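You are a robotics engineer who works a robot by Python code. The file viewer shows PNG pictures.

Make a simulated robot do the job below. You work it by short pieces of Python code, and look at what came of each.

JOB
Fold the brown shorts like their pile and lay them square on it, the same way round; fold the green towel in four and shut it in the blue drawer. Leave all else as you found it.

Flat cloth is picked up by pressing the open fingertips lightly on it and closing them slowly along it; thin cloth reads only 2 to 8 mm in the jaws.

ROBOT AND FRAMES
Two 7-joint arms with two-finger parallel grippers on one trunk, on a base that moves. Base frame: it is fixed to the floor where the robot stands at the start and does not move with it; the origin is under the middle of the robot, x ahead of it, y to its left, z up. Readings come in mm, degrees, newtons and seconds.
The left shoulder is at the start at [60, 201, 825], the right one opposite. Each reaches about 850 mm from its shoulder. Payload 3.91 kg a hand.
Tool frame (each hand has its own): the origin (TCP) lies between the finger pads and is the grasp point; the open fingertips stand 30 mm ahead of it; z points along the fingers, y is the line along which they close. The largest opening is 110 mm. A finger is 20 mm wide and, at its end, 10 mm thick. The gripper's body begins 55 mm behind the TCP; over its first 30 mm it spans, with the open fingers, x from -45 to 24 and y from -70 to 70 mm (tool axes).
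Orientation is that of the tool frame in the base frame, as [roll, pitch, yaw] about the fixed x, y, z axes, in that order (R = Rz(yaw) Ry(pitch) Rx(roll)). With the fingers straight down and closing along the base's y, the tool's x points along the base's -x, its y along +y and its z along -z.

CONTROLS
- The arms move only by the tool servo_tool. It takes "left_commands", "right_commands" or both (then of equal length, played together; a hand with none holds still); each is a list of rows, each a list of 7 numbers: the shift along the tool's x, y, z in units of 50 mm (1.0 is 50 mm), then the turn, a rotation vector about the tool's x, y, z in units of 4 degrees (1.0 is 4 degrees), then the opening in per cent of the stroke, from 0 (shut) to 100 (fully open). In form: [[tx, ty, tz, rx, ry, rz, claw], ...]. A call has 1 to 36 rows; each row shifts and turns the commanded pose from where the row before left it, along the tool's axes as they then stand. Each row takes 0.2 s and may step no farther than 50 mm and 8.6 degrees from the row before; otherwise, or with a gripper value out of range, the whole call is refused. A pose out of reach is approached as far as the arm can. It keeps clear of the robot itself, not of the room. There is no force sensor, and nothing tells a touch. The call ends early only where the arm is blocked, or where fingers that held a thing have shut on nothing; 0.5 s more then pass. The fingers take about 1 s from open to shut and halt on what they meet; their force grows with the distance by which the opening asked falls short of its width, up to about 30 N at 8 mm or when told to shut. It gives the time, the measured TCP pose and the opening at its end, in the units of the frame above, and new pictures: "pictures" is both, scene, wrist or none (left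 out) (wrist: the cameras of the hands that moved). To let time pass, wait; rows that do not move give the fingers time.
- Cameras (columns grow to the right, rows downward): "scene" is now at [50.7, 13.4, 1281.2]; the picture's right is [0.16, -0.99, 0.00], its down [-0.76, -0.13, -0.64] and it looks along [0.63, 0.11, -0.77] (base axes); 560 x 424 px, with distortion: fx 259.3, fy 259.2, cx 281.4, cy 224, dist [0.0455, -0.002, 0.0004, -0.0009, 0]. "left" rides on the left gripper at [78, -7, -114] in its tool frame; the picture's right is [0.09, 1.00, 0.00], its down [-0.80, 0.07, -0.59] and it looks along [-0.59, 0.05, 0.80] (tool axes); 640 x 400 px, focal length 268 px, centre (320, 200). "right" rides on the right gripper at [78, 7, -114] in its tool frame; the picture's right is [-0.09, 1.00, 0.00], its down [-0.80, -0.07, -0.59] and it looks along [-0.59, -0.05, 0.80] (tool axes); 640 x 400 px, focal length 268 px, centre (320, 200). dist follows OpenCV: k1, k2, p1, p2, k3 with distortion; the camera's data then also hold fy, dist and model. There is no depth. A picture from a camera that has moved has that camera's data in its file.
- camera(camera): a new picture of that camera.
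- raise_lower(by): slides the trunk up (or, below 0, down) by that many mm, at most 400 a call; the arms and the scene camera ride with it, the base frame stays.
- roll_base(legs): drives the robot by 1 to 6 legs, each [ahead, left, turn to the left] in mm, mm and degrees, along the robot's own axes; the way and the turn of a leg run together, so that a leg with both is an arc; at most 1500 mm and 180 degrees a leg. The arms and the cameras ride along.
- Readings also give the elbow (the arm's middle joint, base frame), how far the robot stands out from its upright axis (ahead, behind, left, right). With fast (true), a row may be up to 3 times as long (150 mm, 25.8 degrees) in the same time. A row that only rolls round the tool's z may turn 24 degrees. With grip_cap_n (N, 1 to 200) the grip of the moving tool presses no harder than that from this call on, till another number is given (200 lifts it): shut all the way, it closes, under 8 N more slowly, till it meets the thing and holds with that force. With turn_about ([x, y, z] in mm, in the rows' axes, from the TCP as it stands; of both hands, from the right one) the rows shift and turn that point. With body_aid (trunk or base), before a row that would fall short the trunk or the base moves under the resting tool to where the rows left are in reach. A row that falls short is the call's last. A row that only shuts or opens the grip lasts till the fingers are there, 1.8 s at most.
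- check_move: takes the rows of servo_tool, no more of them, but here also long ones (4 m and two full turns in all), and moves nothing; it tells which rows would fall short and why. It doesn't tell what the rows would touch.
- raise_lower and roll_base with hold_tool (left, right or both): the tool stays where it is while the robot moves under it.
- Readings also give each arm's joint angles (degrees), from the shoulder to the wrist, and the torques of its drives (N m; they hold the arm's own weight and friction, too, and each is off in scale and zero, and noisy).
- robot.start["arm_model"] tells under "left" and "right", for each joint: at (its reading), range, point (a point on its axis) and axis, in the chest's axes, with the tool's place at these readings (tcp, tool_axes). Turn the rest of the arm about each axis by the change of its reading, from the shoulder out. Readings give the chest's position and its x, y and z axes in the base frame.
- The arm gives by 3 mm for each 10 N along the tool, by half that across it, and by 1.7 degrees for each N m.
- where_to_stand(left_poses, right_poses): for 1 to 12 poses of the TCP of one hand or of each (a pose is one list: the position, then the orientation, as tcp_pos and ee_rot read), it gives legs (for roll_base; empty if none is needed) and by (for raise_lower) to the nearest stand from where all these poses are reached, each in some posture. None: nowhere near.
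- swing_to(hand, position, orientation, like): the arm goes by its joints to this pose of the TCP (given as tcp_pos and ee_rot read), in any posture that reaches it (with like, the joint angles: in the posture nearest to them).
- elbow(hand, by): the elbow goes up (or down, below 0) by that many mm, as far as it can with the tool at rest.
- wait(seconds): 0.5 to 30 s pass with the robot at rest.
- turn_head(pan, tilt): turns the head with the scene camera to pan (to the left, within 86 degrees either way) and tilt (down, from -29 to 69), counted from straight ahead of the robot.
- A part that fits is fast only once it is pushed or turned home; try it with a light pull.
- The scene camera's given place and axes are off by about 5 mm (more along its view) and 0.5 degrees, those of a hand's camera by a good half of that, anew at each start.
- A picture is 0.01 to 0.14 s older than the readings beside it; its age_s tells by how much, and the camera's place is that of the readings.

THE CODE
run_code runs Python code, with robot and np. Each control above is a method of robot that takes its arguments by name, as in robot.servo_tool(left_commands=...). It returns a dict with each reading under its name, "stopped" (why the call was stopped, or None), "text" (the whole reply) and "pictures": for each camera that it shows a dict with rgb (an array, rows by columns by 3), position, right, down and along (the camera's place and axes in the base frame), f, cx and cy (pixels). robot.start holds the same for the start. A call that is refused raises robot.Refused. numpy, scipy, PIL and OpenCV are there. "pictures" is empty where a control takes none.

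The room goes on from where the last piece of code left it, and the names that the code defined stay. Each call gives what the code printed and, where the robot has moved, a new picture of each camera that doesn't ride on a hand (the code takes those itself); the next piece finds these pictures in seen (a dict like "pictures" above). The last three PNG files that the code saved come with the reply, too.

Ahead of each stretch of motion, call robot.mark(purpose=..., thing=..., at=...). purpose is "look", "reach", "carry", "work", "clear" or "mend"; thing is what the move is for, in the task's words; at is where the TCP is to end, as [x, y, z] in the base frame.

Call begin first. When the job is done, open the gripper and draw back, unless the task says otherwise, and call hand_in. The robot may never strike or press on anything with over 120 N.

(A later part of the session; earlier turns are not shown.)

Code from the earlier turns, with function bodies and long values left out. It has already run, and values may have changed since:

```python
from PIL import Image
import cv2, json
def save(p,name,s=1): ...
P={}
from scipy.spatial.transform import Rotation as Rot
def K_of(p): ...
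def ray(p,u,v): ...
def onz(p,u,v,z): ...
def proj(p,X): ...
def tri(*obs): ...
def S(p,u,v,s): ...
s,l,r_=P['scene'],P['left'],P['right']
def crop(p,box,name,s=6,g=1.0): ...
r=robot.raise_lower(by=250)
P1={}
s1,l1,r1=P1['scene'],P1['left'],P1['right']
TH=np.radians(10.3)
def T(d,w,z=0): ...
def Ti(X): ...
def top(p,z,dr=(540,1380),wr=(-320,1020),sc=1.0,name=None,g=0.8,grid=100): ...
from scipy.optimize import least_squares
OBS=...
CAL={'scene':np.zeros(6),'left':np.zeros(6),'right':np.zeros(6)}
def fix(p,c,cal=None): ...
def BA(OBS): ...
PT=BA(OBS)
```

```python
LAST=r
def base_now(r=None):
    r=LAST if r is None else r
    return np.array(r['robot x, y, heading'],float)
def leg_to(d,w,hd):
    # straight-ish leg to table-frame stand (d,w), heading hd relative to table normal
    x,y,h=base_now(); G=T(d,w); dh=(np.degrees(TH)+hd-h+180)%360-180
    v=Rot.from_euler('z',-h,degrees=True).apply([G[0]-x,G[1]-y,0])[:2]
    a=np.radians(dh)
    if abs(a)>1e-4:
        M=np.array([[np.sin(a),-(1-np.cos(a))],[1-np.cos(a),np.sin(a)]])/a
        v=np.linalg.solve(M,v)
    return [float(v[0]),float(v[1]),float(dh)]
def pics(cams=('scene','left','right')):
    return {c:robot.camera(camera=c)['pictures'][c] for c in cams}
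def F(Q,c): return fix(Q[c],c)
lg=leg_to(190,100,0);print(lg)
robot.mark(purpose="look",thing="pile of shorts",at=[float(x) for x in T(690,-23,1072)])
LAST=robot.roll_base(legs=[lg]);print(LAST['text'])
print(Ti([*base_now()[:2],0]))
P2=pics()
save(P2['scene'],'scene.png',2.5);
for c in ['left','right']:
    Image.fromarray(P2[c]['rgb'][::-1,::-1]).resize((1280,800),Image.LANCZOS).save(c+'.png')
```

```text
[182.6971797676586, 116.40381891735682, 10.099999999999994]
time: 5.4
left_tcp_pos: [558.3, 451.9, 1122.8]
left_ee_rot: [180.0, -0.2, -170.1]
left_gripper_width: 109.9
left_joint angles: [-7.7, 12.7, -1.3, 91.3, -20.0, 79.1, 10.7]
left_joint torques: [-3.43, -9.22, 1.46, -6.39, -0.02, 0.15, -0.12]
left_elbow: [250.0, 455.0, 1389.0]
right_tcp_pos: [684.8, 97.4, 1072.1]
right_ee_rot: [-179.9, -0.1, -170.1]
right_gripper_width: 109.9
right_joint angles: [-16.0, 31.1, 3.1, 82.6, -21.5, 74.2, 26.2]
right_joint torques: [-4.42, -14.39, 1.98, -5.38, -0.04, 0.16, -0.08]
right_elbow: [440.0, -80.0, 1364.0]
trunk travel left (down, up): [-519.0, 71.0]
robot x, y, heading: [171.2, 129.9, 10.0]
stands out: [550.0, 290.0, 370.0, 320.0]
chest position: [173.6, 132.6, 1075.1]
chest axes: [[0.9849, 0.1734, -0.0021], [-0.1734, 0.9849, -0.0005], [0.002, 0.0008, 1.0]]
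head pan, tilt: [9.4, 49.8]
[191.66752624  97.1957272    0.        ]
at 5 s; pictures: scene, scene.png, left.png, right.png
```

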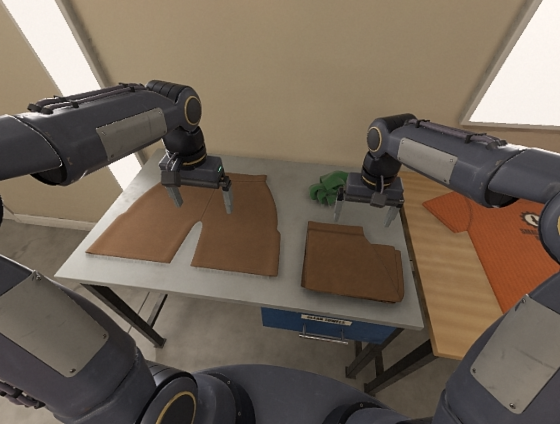

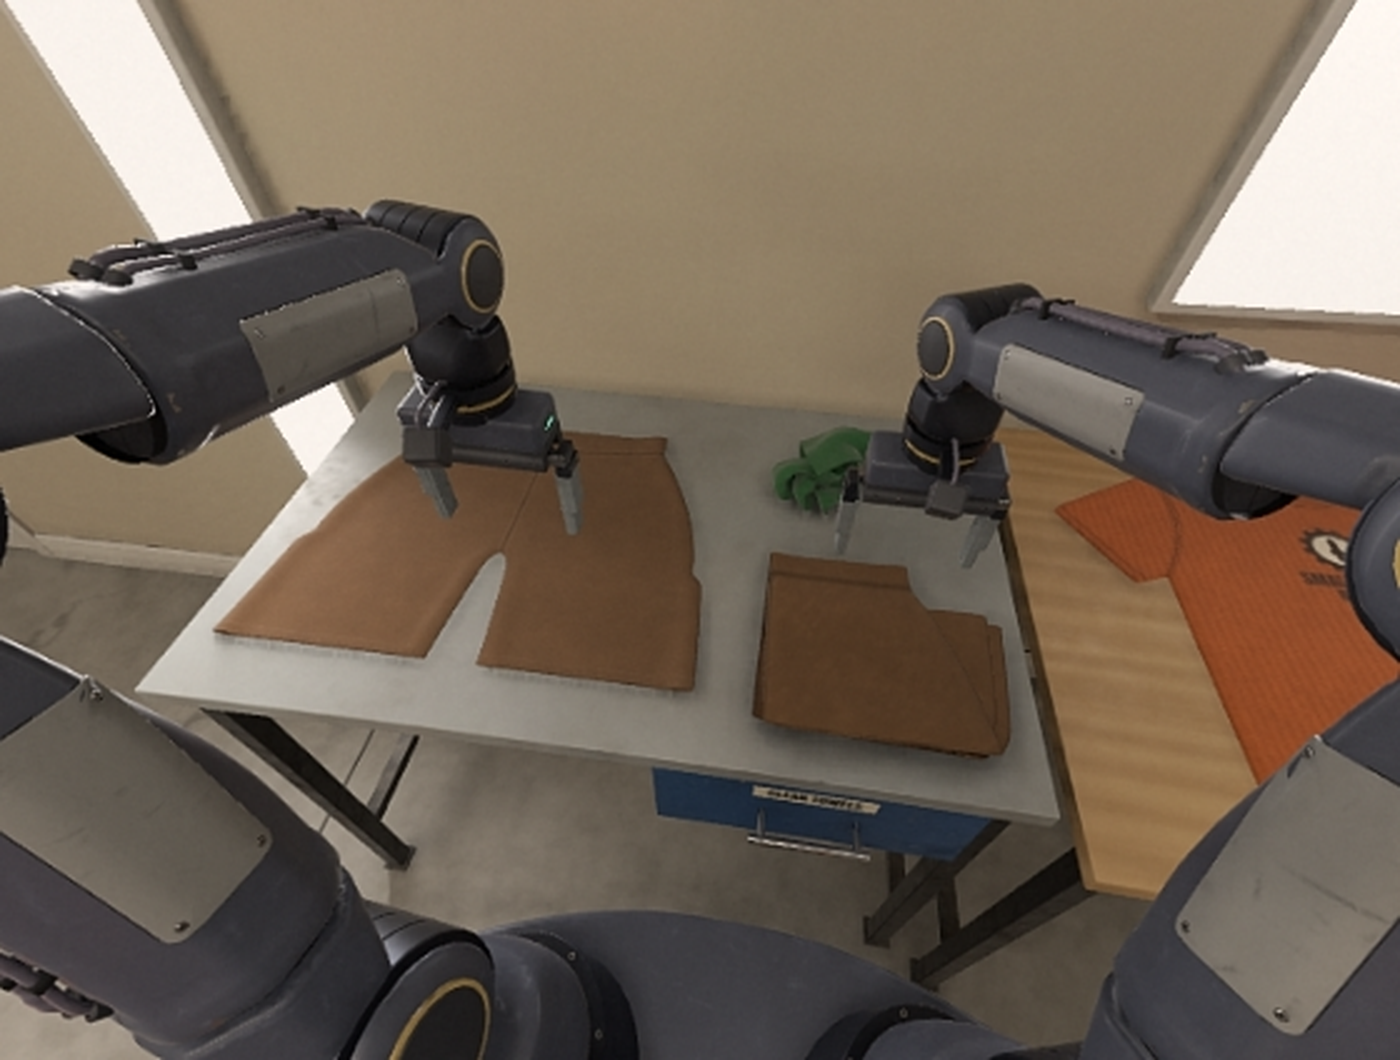

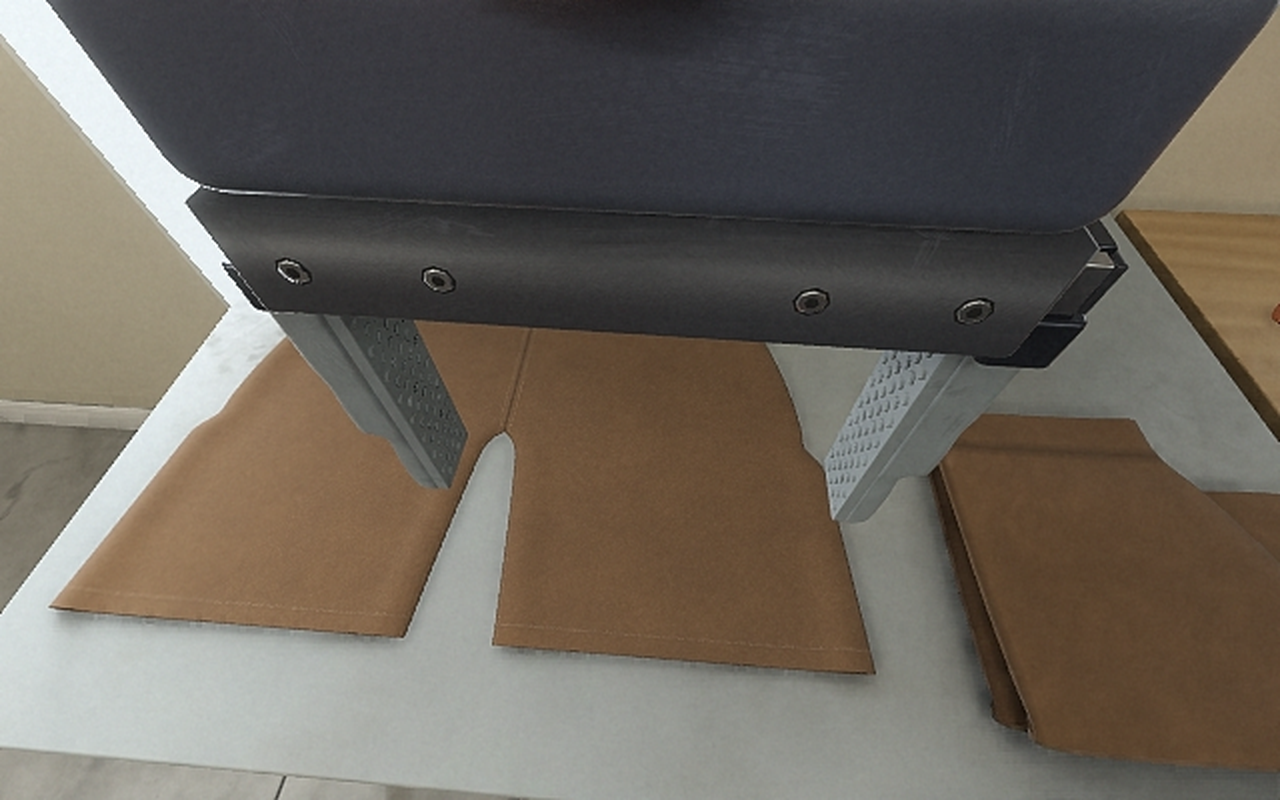

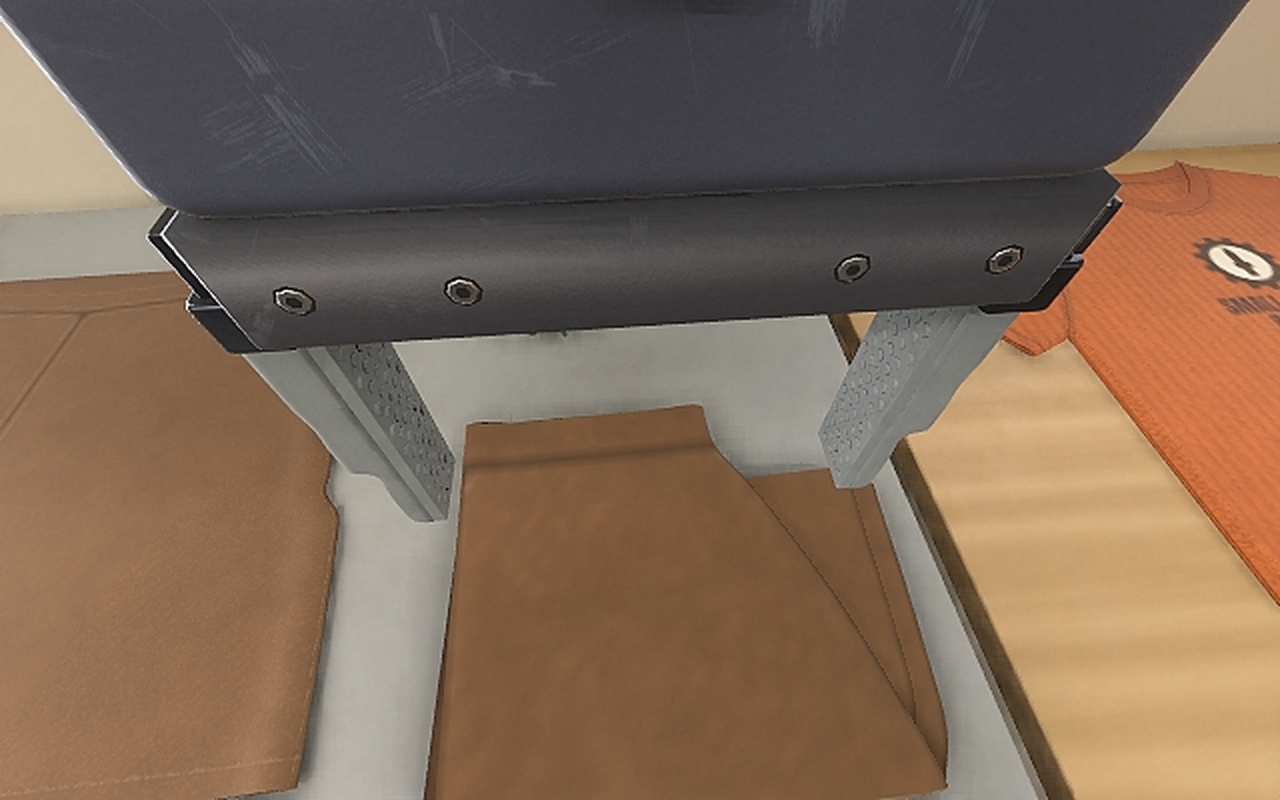

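```python
s2,l2,r2=P2['scene'],P2['left'],P2['right']
def fl(u,v): return (1279-u,799-v)
OBS['shin']+=[('scene',s2,477,664,2.5),('left',l2,*fl(492,645),2)]
OBS['shout']+=[('scene',s2,694,689,2.5),('left',l2,*fl(875,674),2),('right',r2,*fl(296,789),2)]
OBS['shLin']+=[('scene',s2,425,657,2.5),('left',l2,*fl(405,637),2)]
OBS['shLout']=[('scene',s1,95,587,2.5),('scene',s2,214,632,2.5),('left',l2,*fl(50,607),2)]
OBS['tFR']+=[('scene',s2,1060,819,2.5)]
OBS['h+']+=[('scene',s2,749,838,2.5)]
OBS['h-']+=[('scene',s2,869,857,2.5)]
OBS['pWR']=[('scene',s,756,316,2.5),('scene',s1,746,459,2.5),('scene',s2,906,566,2.5),('left',l2,*fl(1134,420),2),('right',r2,*fl(702,405),2)]
OBS['pWL']=[('scene',s,615,317,2.5),('scene',s1,629,460,2.5),('scene',s2,771,553,2.5),('right',r2,*fl(466,425),2)]
OBS['crotch']=[('scene',s1,377,491,2.5),('scene',s2,499,552,2.5),('left',l2,*fl(504,432),2)]
OBS['pNR']=[('right',r2,*fl(946,786),2),('left',l1,255,340,2),('right',r1,720,328,2)]
OBS['pNL']=[('left',l2,*fl(1039,742),2),('left',l1,562,315,2),('right',r1,1118,235,2)]
OBS['tFL']=[('scene',s1,20,647,2.5),('scene',s2,135,690,2.5)]
del OBS['tBL']
PT=BA(OBS)
for n in PT: print(n,np.round(PT[n],1),np.round(Ti(PT[n]),1))
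top(F(P2,'scene'),800,name='a.png');
a=top(F(P2,'right'),828,dr=(560,960),wr=(-280,160),sc=1.6,grid=50);b=top(F(P2,'left'),828,dr=(560,960),wr=(-280,160),sc=1.6,grid=50)
Image.fromarray(np.hstack([a,b])).save('b.png')
Image.fromarray(P2['left']['rgb'][::-1,::-1]).crop((440,190,640,400)).resize((1000,1050),Image.BICUBIC).point(lambda v:int(255*(v/255)**.6)).save('c.png')
```

```text
scene [ 2.43  1.55 -4.06  0.16  0.9   0.08]
left [-0.18  0.37  0.34 -0.1   0.06  0.06]
right [ 0.54  0.83  2.24  0.02 -0.11  0.08]
rms 0.5306284152785101 2.445985235743089
tFR [ 586.  -146.6  796.6] [ 550.3 -249.1  796.6]
shin [542.6 561.5 801.5] [634.2 455.5 801.5]
shout [594.3 285.4 806.6] [635.7 174.6 806.6]
shLin [530.3 628.2 802. ] [634.  523.2 802. ]
h+ [488.5 175.1 683. ] [512.  85. 683.]
h- [515.3  26.8 682.1] [511.8 -65.8 682.1]
dLL [503.7 306.7 600.2] [550.4 211.7 600.2]
dLR [577.  -88.7 602.1] [ 551.9 -190.4  602.1]
tBR [1254.9  -24.6  802.8] [1230.3 -248.6  802.8]
shirt [ 591.4 -375.3  799.6] [ 514.8 -475.   799.6]
wood [ 530.8 -178.3  797.1] [ 490.4 -270.3  797.1]
lab- [553.8  34.6 723.8] [551.  -65.  723.8]
shLout [477.8 904.3 805.7] [631.8 804.3 805.7]
pWR [871.3  60.4 824.1] [868.1 -96.4 824.1]
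pWL [834.1 248.6 825.2] [865.2  95.4 825.2]
crotch [716.8 627.7 808.4] [817.5 489.5 808.4]
pNR [624.8 -75.3 824.9] [ 601.3 -185.8  824.9]
pNL [575.4 191.5 828.5] [600.4  85.5 828.5]
tFL [383.3 931.8 797.1] [543.7 848.2 797.1]
at 5 s; pictures: a.png, b.png, c.png
```

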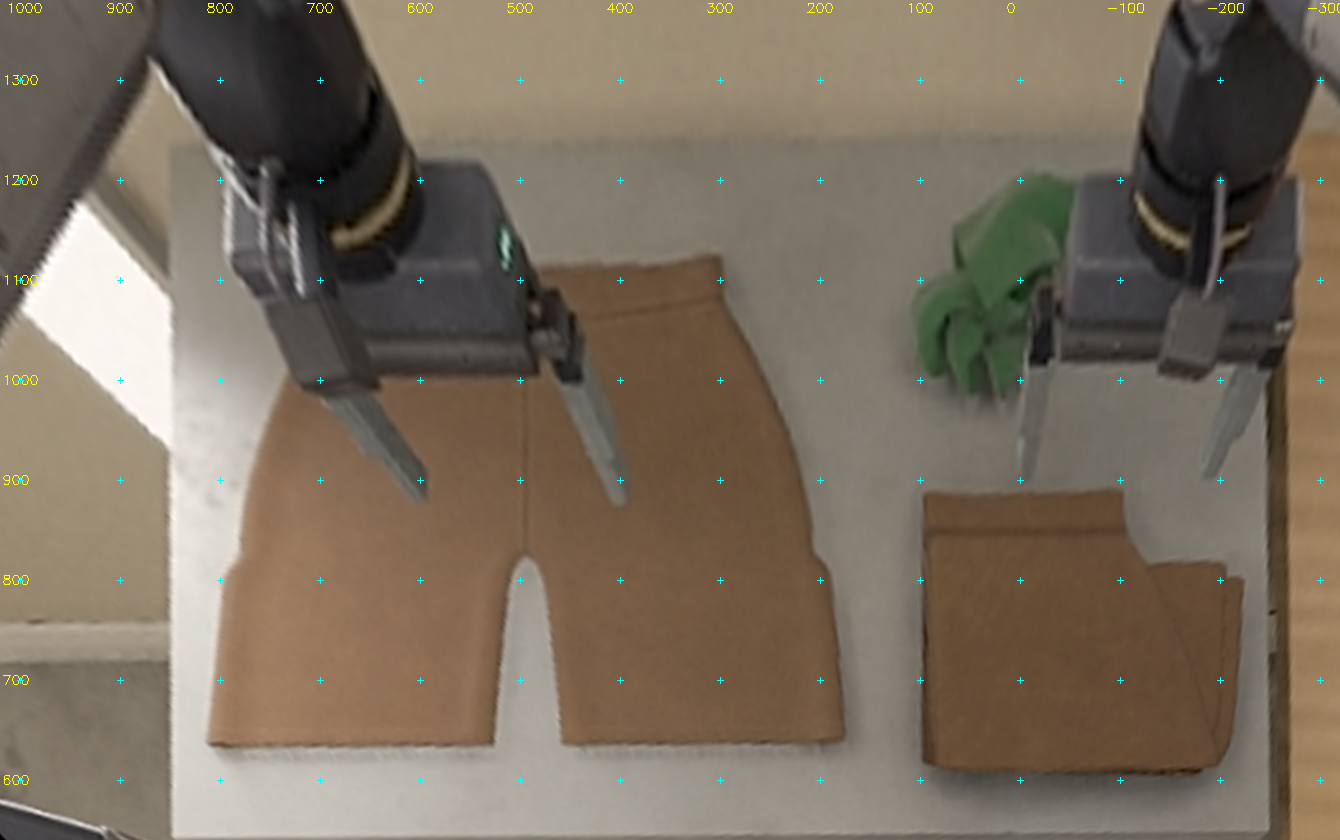

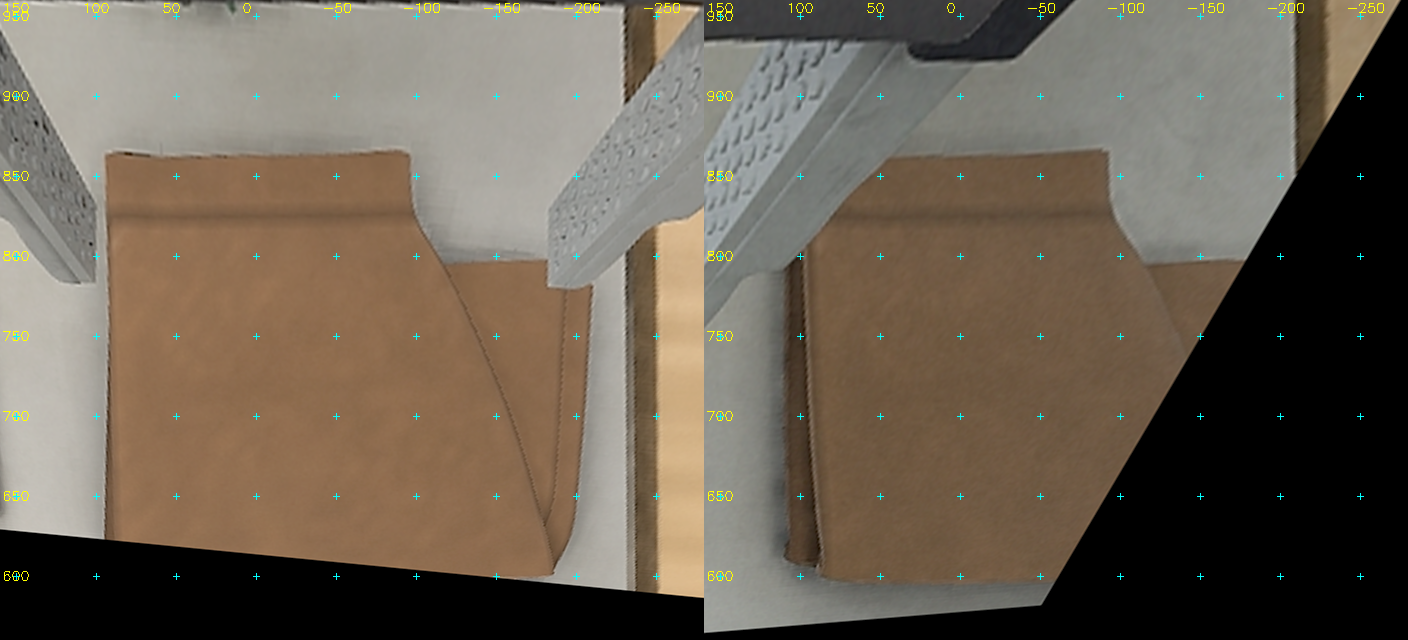

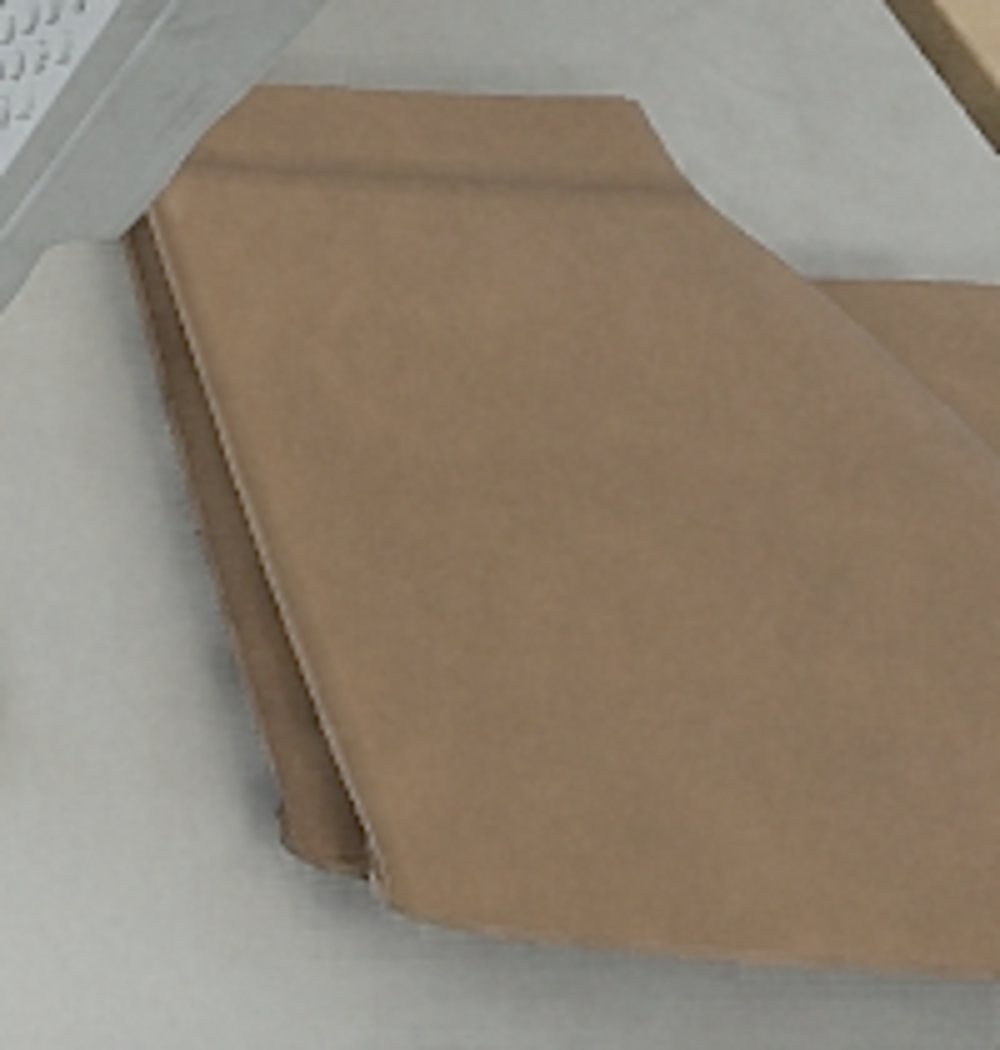

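```python
ZT=797.
def Rt(az=0,tilt=0,spin=0):
    # tool pointing down, leaned by tilt toward azimuth az (table frame); spin: closing line turned from the table's w axis
    R0=Rot.from_euler('z',np.degrees(TH)+spin,degrees=True)*Rot.from_matrix(np.diag([-1.,1,-1]))
    a=TH+np.radians(az); ax=np.array([np.sin(a),-np.cos(a),0])
    return Rot.from_rotvec(ax*np.radians(tilt))*R0
def pose(X,R): return [float(v) for v in X]+[float(v) for v in R.as_euler('xyz',degrees=True)]
def stand_after(legs):
    x,y,h=base_now()
    for a,b,t in legs:
        A=np.radians(t); M=np.eye(2) if abs(A)<1e-6 else np.array([[np.sin(A),-(1-np.cos(A))],[1-np.cos(A),np.sin(A)]])/A
        v=Rot.from_euler('z',h,degrees=True).apply([*(M@[a,b]),0]);x+=v[0];y+=v[1];h+=t
    return np.round([*Ti([x,y,0])[:2],h-np.degrees(TH)],1)
print(Rt(0,45).as_matrix()[:,2])
for nm,kw in {
 'far vertical':dict(right_poses=[pose(T(1100,500,827),Rt())]),
 'far vertical 1200':dict(right_poses=[pose(T(1200,500,827),Rt())]),
 'Rfar start':dict(right_poses=[pose(T(1100,670,820),Rt(0,40))],left_poses=[pose(T(650,790,827),Rt())]),
 'Rfar both':dict(right_poses=[pose(T(1100,670,820),Rt(0,45)),pose(T(1100,315,830),Rt(0,45))],left_poses=[pose(T(650,790,827),Rt()),pose(T(650,195,837),Rt(-90,40))]),
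 'Lfar both':dict(left_poses=[pose(T(1100,670,820),Rt(0,45)),pose(T(1100,315,830),Rt(0,45))],right_poses=[pose(T(650,790,827),Rt()),pose(T(650,195,837),Rt(-90,40))]),
}.items():
    try:
        q=robot.where_to_stand(**kw);print(nm,q['text'], stand_after(q['legs']) if q.get('legs') else None)
    except Exception as e: print(nm,e)
```

```text
[ 0.69571178  0.12643226 -0.70710678]
far vertical legs: [[375.0, 300.0, 0.0], [0.0, 0.0, 15.0]]
by: 0.0 [568.2 395.2  14.7]
far vertical 1200 legs: [[375.0, 375.0, 0.0], [0.0, 0.0, 30.0]]
by: 0.0 [568.6 470.2  29.7]
Rfar start legs: [[300.0, 375.0, 0.0], [0.0, 0.0, 30.0]]
by: 0.0 [493.6 470.6  29.7]
Rfar both legs: [[225.0, 375.0, 0.0], [0.0, 0.0, 60.0]]
by: -200.0 [418.6 471.   59.7]
Lfar both legs: [[300.0, 375.0, 0.0], [0.0, 0.0, -60.0]]
by: -200.0 [493.6 470.6 -60.3]
at 5 s; pictures: scene
```

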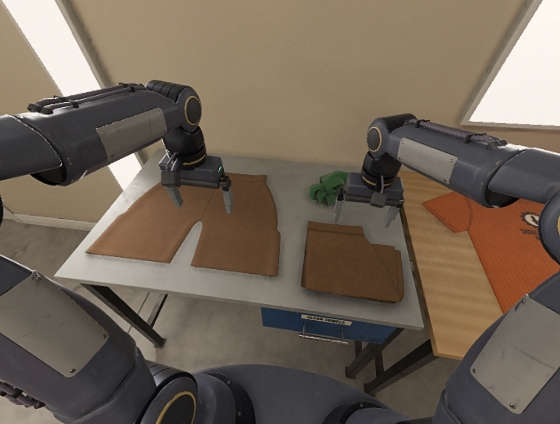

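```python
ch=np.array(LAST['chest position']);CA=np.array(LAST['chest axes'])
sp=F(P2,'scene')
for dz in (-150,-200,-300):
    print(dz,[np.round((CA@(onz(*S(sp,u,v,2.5),ch[2]+dz)-ch))[:2]).tolist() for u,v in [(490,928),(560,914),(640,910),(720,916),(800,935),(880,968),(950,1010)]])
AM=robot.start['arm_model']
print(proj(sp,[ch+CA.T@np.array(AM[h]['point'][0]) for h in ('left','right')])*2.5)
def FK(h,q):
    m=AM[h];R=np.eye(3);t=np.zeros(3);pts=[]
    for i in range(7):
        p=np.array(m['point'][i]);a=np.array(m['axis'][i]);a/=np.linalg.norm(a)
        pts.append(R@p+t)
        Ri=Rot.from_rotvec(a*np.radians(q[i]-m['at'][i])).as_matrix()
        t=R@(p-Ri@p)+t;R=R@Ri
    return R@np.array(m['tcp'])+t,R@np.array(m['tool_axes']).T,np.array(pts)
for e in (2,10,20,30,45,60,90,120,152):
    q=list(AM['left']['at']);q[3]=e;_,_,pt=FK('left',q);print(e,round(np.linalg.norm(pt[5]-pt[1])),end='; ')
print(robot.check_move(left_commands=[[0,0,1,0,0,0,100]])['text'])
crop(P2['scene'],(120,330,460,424),'a.png',4,0.5)
```

```text
-150 [[139.0, 195.0], [157.0, 141.0], [169.0, 77.0], [175.0, 10.0], [172.0, -57.0], [160.0, -121.0], [141.0, -172.0]]
-200 [[146.0, 210.0], [166.0, 152.0], [179.0, 82.0], [186.0, 10.0], [182.0, -62.0], [169.0, -131.0], [149.0, -187.0]]
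-300 [[162.0, 240.0], [184.0, 174.0], [200.0, 93.0], [207.0, 10.0], [203.0, -73.0], [188.0, -153.0], [165.0, -217.0]]
[[ 511.79404229 1064.79042263]
 [ 922.76626846 1151.37437203]]
2 650; 10 647; 20 640; 30 628; 45 601; 60 563; 90 460; 120 326; 152 159; every row is in reach
at 5 s; pictures: scene, a.png
```

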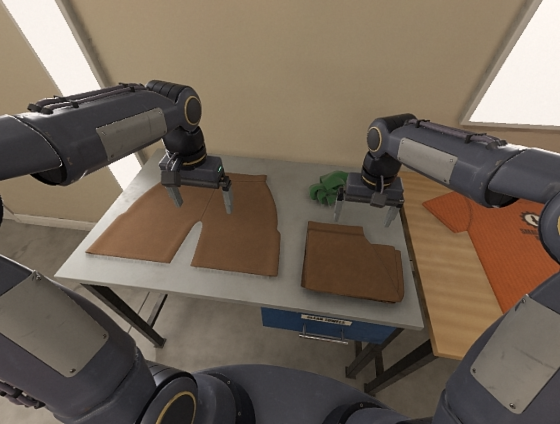

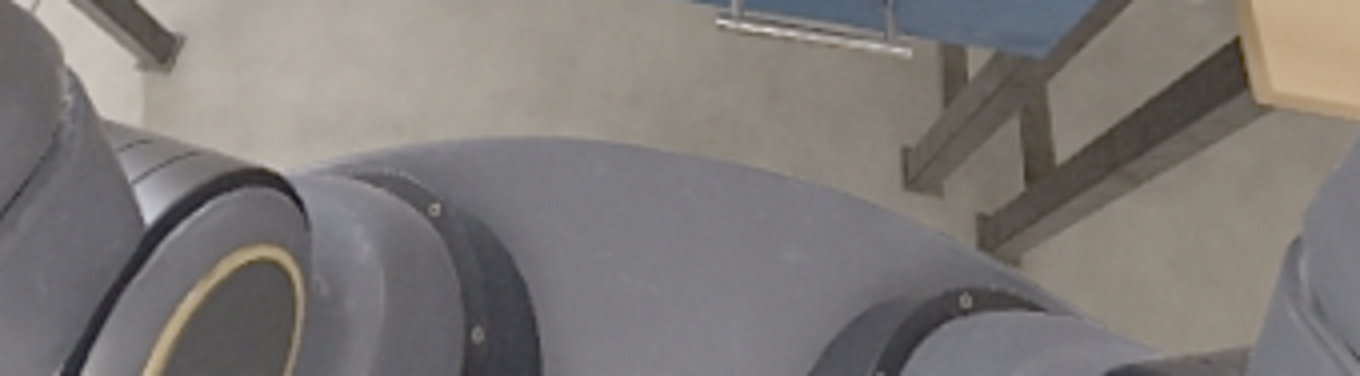

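```python
print('left foot',Ti(onz(*S(sp,403,868,2.5),0)),Ti(onz(*S(F(P1,'scene'),337,836,2.5),0)),Ti(onz(*S(F(P,'left'),1030,87,2),0)),Ti(onz(*S(F(P,'left'),1062,83,2),0)),Ti(onz(*S(F(P,'left'),1022,119,2),0)))
print('right foot',Ti(onz(*S(F(P,'right'),640,140,2),0)),Ti(onz(*S(F(P,'right'),668,132,2),0)))
print('wood foot',Ti(onz(*S(F(P,'right'),573,118,2),0)),Ti(onz(*S(F(P,'right'),604,109,2),0)))
print('wall',Ti(onz(*S(sp,50,557,2.5),0)),Ti(onz(*S(sp,215,577,2.5),0)))
s0=F(P,'scene')
for z in (0,100,200,300): print(z,[np.round(onz(*S(s0,u,v,2.5),z)[:2]).tolist() for u,v in [(400,900),(490,928),(560,914),(640,910),(720,916),(800,935),(880,968),(950,1010),(1100,1040)]])
for z in (0,200,300): print(z,[np.round(onz(F(P,'left'),u,0,z)[:2]).tolist() for u in (0,100,200,300,400)])
```

```text
left foot [559.33770378 799.65990508   0.        ] [556.00452363 789.68288972   0.        ] [ 5.59776874e+02  7.86453051e+02 -1.13686838e-13] [558.762379   835.48720676   0.        ] [606.10205288 788.86478629   0.        ]
right foot [ 561.23985592 -237.78369747    0.        ] [ 561.94219772 -191.91225685    0.        ]
wood foot [ 502.93139633 -330.26987783    0.        ] [ 504.01722804 -279.74557557    0.        ]
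wall [1238.45173454 2186.06094518    0.        ] [1239.33058086 1688.53373292    0.        ]
0 [[262.0, 571.0], [243.0, 400.0], [280.0, 287.0], [307.0, 150.0], [319.0, 10.0], [313.0, -131.0], [287.0, -266.0], [248.0, -375.0], [250.0, -602.0]]
100 [[245.0, 527.0], [227.0, 369.0], [262.0, 266.0], [287.0, 139.0], [298.0, 10.0], [292.0, -120.0], [268.0, -244.0], [233.0, -345.0], [234.0, -554.0]]
200 [[228.0, 484.0], [212.0, 339.0], [244.0, 244.0], [267.0, 129.0], [277.0, 10.0], [271.0, -109.0], [250.0, -223.0], [217.0, -315.0], [219.0, -506.0]]
300 [[212.0, 440.0], [197.0, 309.0], [226.0, 223.0], [246.0, 118.0], [256.0, 10.0], [251.0, -98.0], [231.0, -201.0], [201.0, -285.0], [203.0, -459.0]]
0 [[437.0, -697.0], [411.0, -404.0], [385.0, -110.0], [359.0, 184.0], [333.0, 478.0]]
200 [[421.0, -507.0], [400.0, -273.0], [380.0, -39.0], [359.0, 195.0], [339.0, 430.0]]
300 [[413.0, -412.0], [395.0, -208.0], [377.0, -3.0], [359.0, 201.0], [341.0, 406.0]]
at 5 s; pictures: none, as the robot has not moved
```

```python
from scipy.spatial.transform import Slerp
from scipy.interpolate import PchipInterpolator
def cur(h,r=None):
    r=LAST if r is None else r
    return np.array(r[h+'_tcp_pos'],float),Rot.from_euler('xyz',r[h+'_ee_rot'],degrees=True)
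GRIP={'left':100.,'right':100.}
def mm(o): return float(np.clip(o/1.1,0,100))
def path(start,wps,n=None,v=200,w=32,ease=True):
    # start=(X,R,g); wps=[(X,R,g)] ; smooth curve through them; returns list of (X,R,g)
    K=[start]+list(wps)
    for i in range(1,len(K)):
        K[i]=tuple(K[i][j] if K[i][j] is not None else K[i-1][j] for j in range(3))
    seg=[max(np.linalg.norm(K[i+1][0]-K[i][0])/v,np.degrees((K[i].__getitem__(1).inv()*K[i+1][1]).magnitude())/w,abs(K[i+1][2]-K[i][2])/200,1e-3) for i in range(len(K)-1)]
    t=np.r_[0,np.cumsum(seg)]
    if n is None: n=max(1,int(np.ceil(t[-1]/0.2))+(1 if ease else 0))
    u=np.arange(1,n+1)/n
    if ease and n>=4:
        vel=np.ones(n);vel[0]=vel[-1]=0.5;u=np.cumsum(vel)/vel.sum()
    tt=np.minimum(u*t[-1],t[-1])
    Xs=PchipInterpolator(t,np.array([k[0] for k in K]))(tt)
    Rs=Slerp(t,Rot.concatenate([k[1] for k in K]))(tt)
    gs=np.interp(tt,t,[k[2] for k in K])
    return [(Xs[i],Rs[i],gs[i]) for i in range(n)]
def rows_of(start,pts):
    X,R=start[0],start[1];out=[]
    for X2,R2,g in pts:
        out.append([float(v) for v in np.r_[R.inv().apply(X2-X)/50,np.degrees((R.inv()*R2).as_rotvec())/4,np.clip(g,0,100)]]);X,R=X2,R2
    return out
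CMD={}
def st(h):
    X,R=CMD[h] if h in CMD else cur(h)
    return (X,R,GRIP[h])
def build(left=None,right=None,n=None,**kw):
    W={h:w for h,w in (('left',left),('right',right)) if w is not None}
    if n is None: n=max(len(path(st(h),W[h],**kw)) for h in W)
    return {h:path(st(h),W[h],n=n,**kw) for h in W}
def show(r=None):
    r=LAST if r is None else r
    print('t',r['time'],'stopped',r['stopped'],'base',np.round([*Ti([*base_now(r)[:2],0])[:2],base_now(r)[2]-np.degrees(TH)],1),'chest z',r['chest position'][2])
    for h in ('left','right'):
        print(' ',h,np.round(Ti(r[h+'_tcp_pos']),1),r[h+'_ee_rot'],'w',r[h+'_gripper_width'],'q',r[h+'_joint angles'],'tq',r[h+'_joint torques'],'elb',np.round(Ti(r[h+'_elbow'])))
def play(PP,check=False,pictures=None,quiet=False,**kw):
    global LAST
    a={h+'_commands':rows_of(st(h),PP[h]) for h in PP}
    if check:
        t=robot.check_move(**a)['text'];print(t);return t
    if pictures: kw['pictures']=pictures
    LAST=robot.servo_tool(**a,**kw)
    for h in PP:
        GRIP[h]=PP[h][-1][2]
        e=np.linalg.norm(cur(h)[0]-PP[h][-1][0])
        if e>3 or not quiet: print(h,'err',np.round(Ti(cur(h)[0]-PP[h][-1][0]),1),round(np.degrees((cur(h)[1].inv()*PP[h][-1][1]).magnitude()),1))
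    if not quiet or LAST['stopped']: show()
    return LAST
def go(left=None,right=None,n=None,v=200,w=32,ease=True,**kw):
    return play(build(left,right,n=n,v=v,w=w,ease=ease),**kw)
def mark(p,t,X): robot.mark(purpose=p,thing=t,at=[float(round(x,1)) for x in X])
def rel(f,l,z):
    x,y,h=base_now(); return np.array([x,y,0])+Rot.from_euler('z',h,degrees=True).apply([f,l,z])
for L in [(720,200,1080),(720,230,1120),(700,260,1100)]:
  go(left=[(rel(*L),Rt(0,45),mm(50))],right=[(rel(420,50,1000),Rt(),None),(rel(335,215,920),Rt(),mm(50)),(rel(335,215,830),Rt(),mm(50))],check=True)
```

```text
every row is in reach
every row is in reach
every row is in reach
at 5 s; pictures: scene
```

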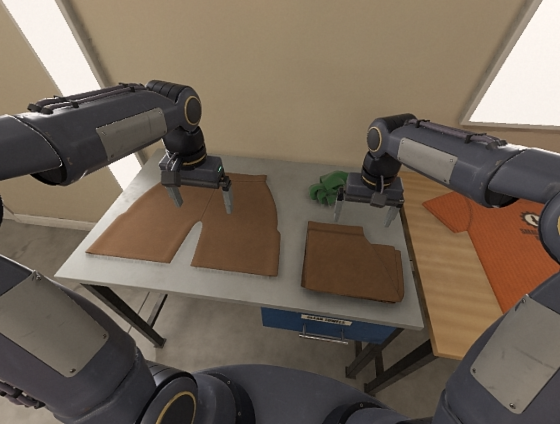

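```python
def IK(h,q,X,R,it=30):
    q=np.array(q,float);lim=np.array(AM[h]['range'])
    for _ in range(it):
        m=AM[h];Rr=np.eye(3);t=np.zeros(3);ps=[];axs=[]
        for i in range(7):
            p=np.array(m['point'][i]);a=np.array(m['axis'][i]);a=a/np.linalg.norm(a)
            ps.append(Rr@p+t);axs.append(Rr@a)
            Ri=Rot.from_rotvec(a*np.radians(q[i]-m['at'][i])).as_matrix();t=Rr@(p-Ri@p)+t;Rr=Rr@Ri
        x=Rr@np.array(m['tcp'])+t;Rm=Rr@np.array(m['tool_axes']).T
        e=np.r_[(X-x)/300,(R*Rot.from_matrix(Rm).inv()).as_rotvec()]
        if np.linalg.norm(e)<5e-4:break
        J=np.array([np.r_[np.cross(axs[i],x-ps[i])/300,axs[i]] for i in range(7)]).T
        dq=J.T@np.linalg.solve(J@J.T+1e-3*np.eye(6),e)
        q=np.clip(q+np.degrees(dq*min(1,0.2/np.abs(dq).max())),lim[:,0],lim[:,1])
    return q,np.linalg.norm(e[:3])*300
def caps(h,q):
    x,R,p=FK(h,q)
    return [(p[1],p[3],60),(p[3],p[5],55),(p[5],x-85*R[:,2],48),(x-75*R[:,2]-55*R[:,1],x-75*R[:,2]+55*R[:,1],35),(x-55*R[:,2],x+25*R[:,2],20),(x+R@[78,0,-114],x+R@[40,0,-114],25)]
def segd(a,b,c,d):
    u=np.linspace(0,1,12)[:,None];A=a+(b-a)*u;B=c+(d-c)*u
    return np.linalg.norm(A[:,None]-B[None],axis=2).min()
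def gap(ql,qr): return min(segd(a,b,c,d)-r1-r2 for a,b,r1 in caps('left',ql) for c,d,r2 in caps('right',qr))
def tochest(X,R,stand,cz):
    Rb=Rot.from_euler('z',stand[2]+np.degrees(TH),degrees=True)
    return Rb.inv().apply(X-T(stand[0],stand[1],cz)),Rb.inv()*R
def simseq(seq,cz=1075,q0=None):
    q={h:np.array(LAST[h+'_joint angles']) for h in ('left','right')} if q0 is None else dict(q0)
    for nm,stand,Lp,Rp in seq:
        g=1e9;err={}
        A={h:(FK(h,q[h])[0],Rot.from_matrix(FK(h,q[h])[1])) for h in q}
        B={h:(tochest(*p,stand,cz) if p is not None else A[h]) for h,p in (('left',Lp),('right',Rp))}
        for u in np.linspace(0,1,9)[1:]:
            for h in q:
                q[h],err[h]=IK(h,q[h],A[h][0]+(B[h][0]-A[h][0])*u,Slerp([0,1],Rot.concatenate([A[h][1],B[h][1]]))(u))
            g=min(g,gap(q['left'],q['right']))
        print(nm,'gap',round(g),'err',[round(err[h]) for h in q],np.round(q['left']),np.round(q['right']),'elb',np.round(FK('left',q['left'])[2][3]),np.round(FK('right',q['right'])[2][3]))
    return q
def roll(R,a): return Rot.from_rotvec(T(1,0)*np.radians(a))*R   # +a: wrist goes to the right
print(Ti(roll(Rt(),30).as_matrix()[:,2]))
A_=(305,570,0);B_=(305,290,0)
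simseq([('ready',A_,(T(1040,780,1090),Rt(0,45)),(T(650,790,920),Rt())),
('down',A_,None,(T(650,790,827),Rt())),
('lift',A_,(T(1090,675,900),Rt(0,45)),(T(650,640,930),roll(Rt(),25))),
('Ldown',A_,(T(1090,675,825),Rt(0,45)),None),
('up',A_,(T(1090,640,910),Rt(0,45)),(T(650,590,1020),roll(Rt(),30))),
('rolled',B_,None,None),
('end',B_,(T(1090,315,840),roll(Rt(0,45),20)),(T(650,190,840),roll(Rt(),40)))]);
```

```text
[ 0.         0.5       -0.8660254]
ready gap 35 err [0, 0] [ -7.  44.  -4.  63. -30.  31.  17.] [-51.  65.   7.  76. -21.  58.  69.] elb [292. 258. 238.] [251. -27. 216.]
down gap 40 err [0, 0] [ -7.  44.  -4.  63. -30.  31.  17.] [-50.  75.   5.  76. -23.  47.  71.] elb [292. 258. 238.] [269.   3. 168.]
lift gap 69 err [0, 0] [-14.  73. -15.  50. -33.  19.  35.] [-18.  41.  19. 116. -21.  23.  52.] elb [372. 162. 120.] [ 271. -223.  262.]
Ldown gap 38 err [0, 0] [-12.  82. -19.  46. -34.  13.  38.] [-18.  41.  19. 116. -21.  23.  52.] elb [385. 150.  69.] [ 271. -223.  262.]
up gap 36 err [0, 0] [-17.  75. -16.  47. -33.  22.  37.] [  0.  26.  34. 118. -10.  35.  38.] elb [369. 140. 118.] [ 204. -307.  287.]
rolled gap 40 err [0, 0] [-17.  75. -16.  47. -33.  22.  37.] [  0.  26.  34. 118. -10.  35.  38.] elb [369. 140. 118.] [ 204. -307.  287.]
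end gap 53 err [0, 0] [-24.  94. -29.  27. -39.  36.  43.] [ 39.  50.  32. 125. -19.  16.   3.] elb [368.  66.  23.] [ 260. -428.  149.]
at 5 s; pictures: none, as the robot has not moved
```

```python
mark("reach","brown shorts, left hem corner",rel(345,220,930))
go(left=[(rel(735,215,1090),Rt(0,45),mm(50))],right=[(rel(440,40,1010),Rt(),None),(rel(345,220,930),Rt(),mm(50))])
P3=pics()
def wsave(p,name,s=2): Image.fromarray(p['rgb'][::-1,::-1]).resize((640*s,400*s),Image.LANCZOS).save(name)
wsave(P3['right'],'right.png');wsave(P3['left'],'left.png')
print(LAST['stands out'])
for z in (0,200,300): print(z,[np.round(Ti(onz(F(P3,'right'),u,0,z))[:2]-[191.7,97.2]).tolist() for u in (0,100,200,300,400)])
```

```text
left err [-1.5  0.1  1.1] 0.1
right err [-1.  -1.   1.1] 0.4
t 9.0 stopped None base [191.7  97.3  -0.3] chest z 1075.1
  left [ 926.3  308.5 1091.1] [-179.9, 45.0, -169.7] w 49.9 q [-7.6, 42.8, -4.9, 64.6, -29.9, 30.7, 17.3] tq [-6.5, -17.52, 0.81, -6.66, -0.21, -0.66, -0.14] elb [ 481.  356. 1319.]
  right [536.9 314.4 931.1] [-180.0, -0.3, -169.9] w 49.7 q [-52.0, 62.9, 6.0, 77.4, -19.3, 58.3, 68.4] tq [-3.24, -19.33, 1.3, -4.62, -0.04, 0.02, -0.11] elb [ 437.   66. 1301.]
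[760.0, 290.0, 320.0, 300.0]
0 [[165.0, -770.0], [194.0, -459.0], [224.0, -148.0], [253.0, 163.0], [282.0, 475.0]]
200 [[185.0, -579.0], [209.0, -328.0], [232.0, -76.0], [256.0, 175.0], [280.0, 427.0]]
300 [[195.0, -484.0], [216.0, -262.0], [237.0, -41.0], [258.0, 181.0], [279.0, 403.0]]
at 9 s; pictures: scene, right.png, left.png
```

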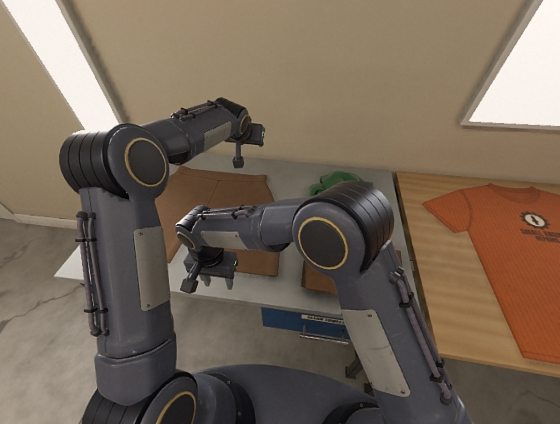

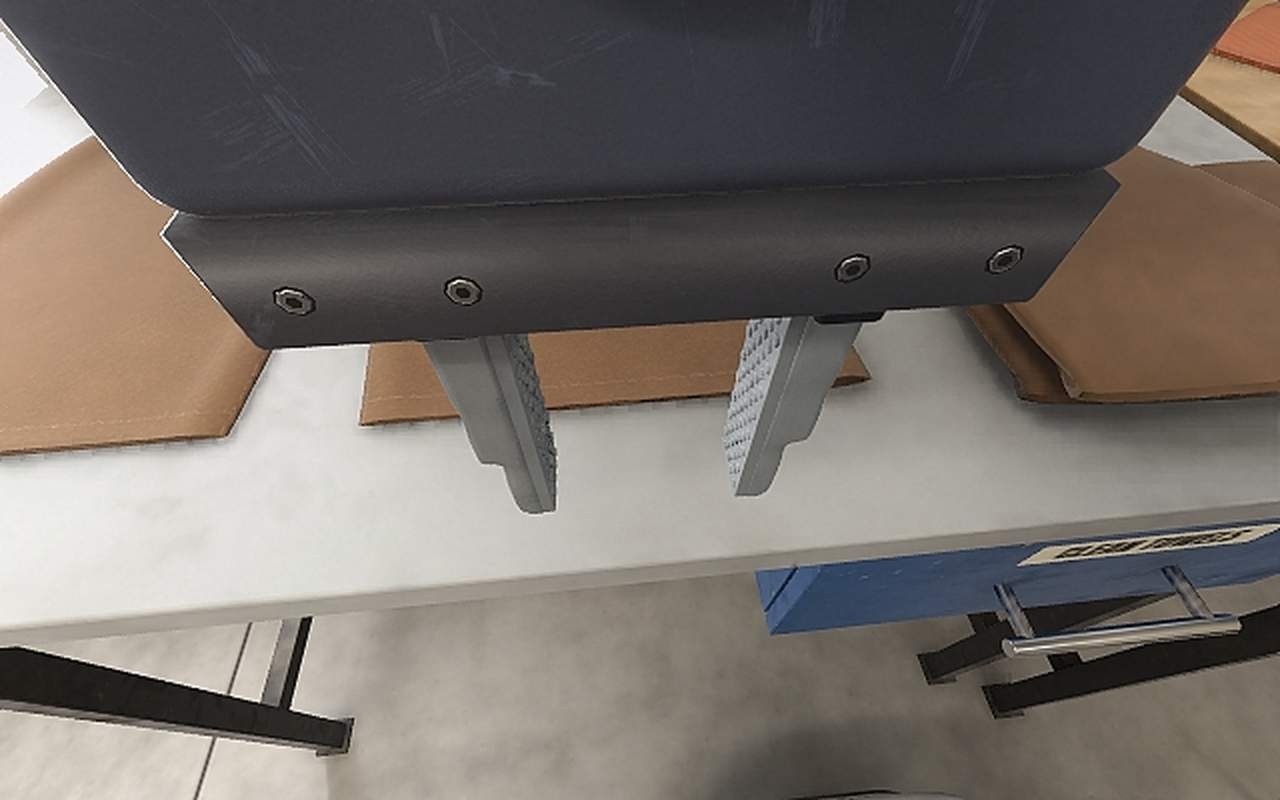

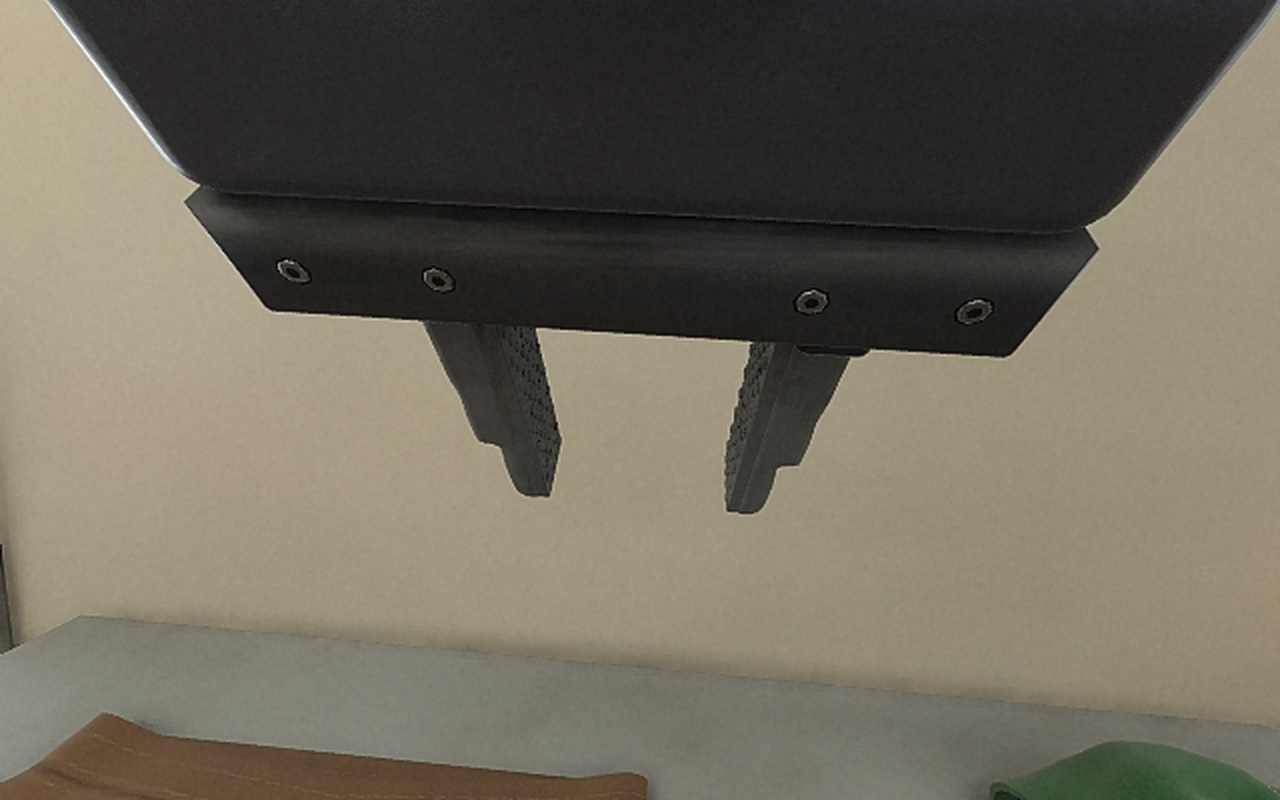

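```python
r3,l3=P3['right'],P3['left']
OBS['shin']+=[('right',r3,*fl(359,425),2)]
OBS['shLin']+=[('right',r3,*fl(228,436),2)]
OBS['shout']+=[('right',r3,*fl(872,379),2)]
OBS['h+']+=[('right',r3,*fl(1006,649),2)]
OBS['h-']+=[('right',r3,*fl(1240,625),2)]
OBS['dLL']+=[('right',r3,*fl(771,635),2)]
PT=BA(OBS)
for n in ['shin','shLin','shout','shLout','h+','h-','dLL','tFR','tFL']: print(n,np.round(Ti(PT[n]),1))
mark("reach","brown shorts, left hem corner",T(650,788,931))
LAST=robot.roll_base(legs=[leg_to(305,570,0)]);show()
P4=pics()
wsave(P4['right'],'right.png');wsave(P4['left'],'left.png')
top(F(P4,'right'),802,dr=(540,800),wr=(600,900),sc=3,grid=50,name='a.png');
```

```text
scene [ 3.58  1.49 -3.46  0.19  0.78  0.01]
left [ 0.4   0.61  0.54 -0.12  0.15 -0.03]
right [ 0.49  1.68  5.12  0.07  0.08 -0.02]
rms 0.593412120167561 2.9237142441991995
shin [634.4 456.9 801.6]
shLin [633.9 524.6 801.9]
shout [636.8 174.9 805.8]
shLout [631.3 805.8 805.3]
h+ [513.7  85.7 679.2]
h- [513.1 -65.8 681.5]
dLL [550.6 212.2 600.3]
tFR [ 551.9 -248.3  796.3]
tFL [543.1 849.9 796.5]
t 12.2 stopped None base [ 3.043e+02  5.587e+02 -2.000e-01] chest z 1075.1
  left [1037.9  772.5 1090.8] [-179.9, 45.0, -169.5] w 49.9 q [-7.7, 42.8, -4.9, 64.5, -29.9, 30.8, 17.3] tq [-6.18, -17.29, 1.15, -6.99, -0.14, -0.66, -0.08] elb [ 593.  817. 1319.]
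  right [648.  777.5 930.6] [180.0, -0.3, -169.7] w 49.7 q [-52.1, 63.0, 6.0, 77.4, -19.3, 58.3, 68.4] tq [-3.84, -18.7, 1.23, -4.85, -0.03, 0.08, -0.06] elb [ 549.  529. 1301.]
at 12 s; pictures: scene, right.png, left.png, a.png
```

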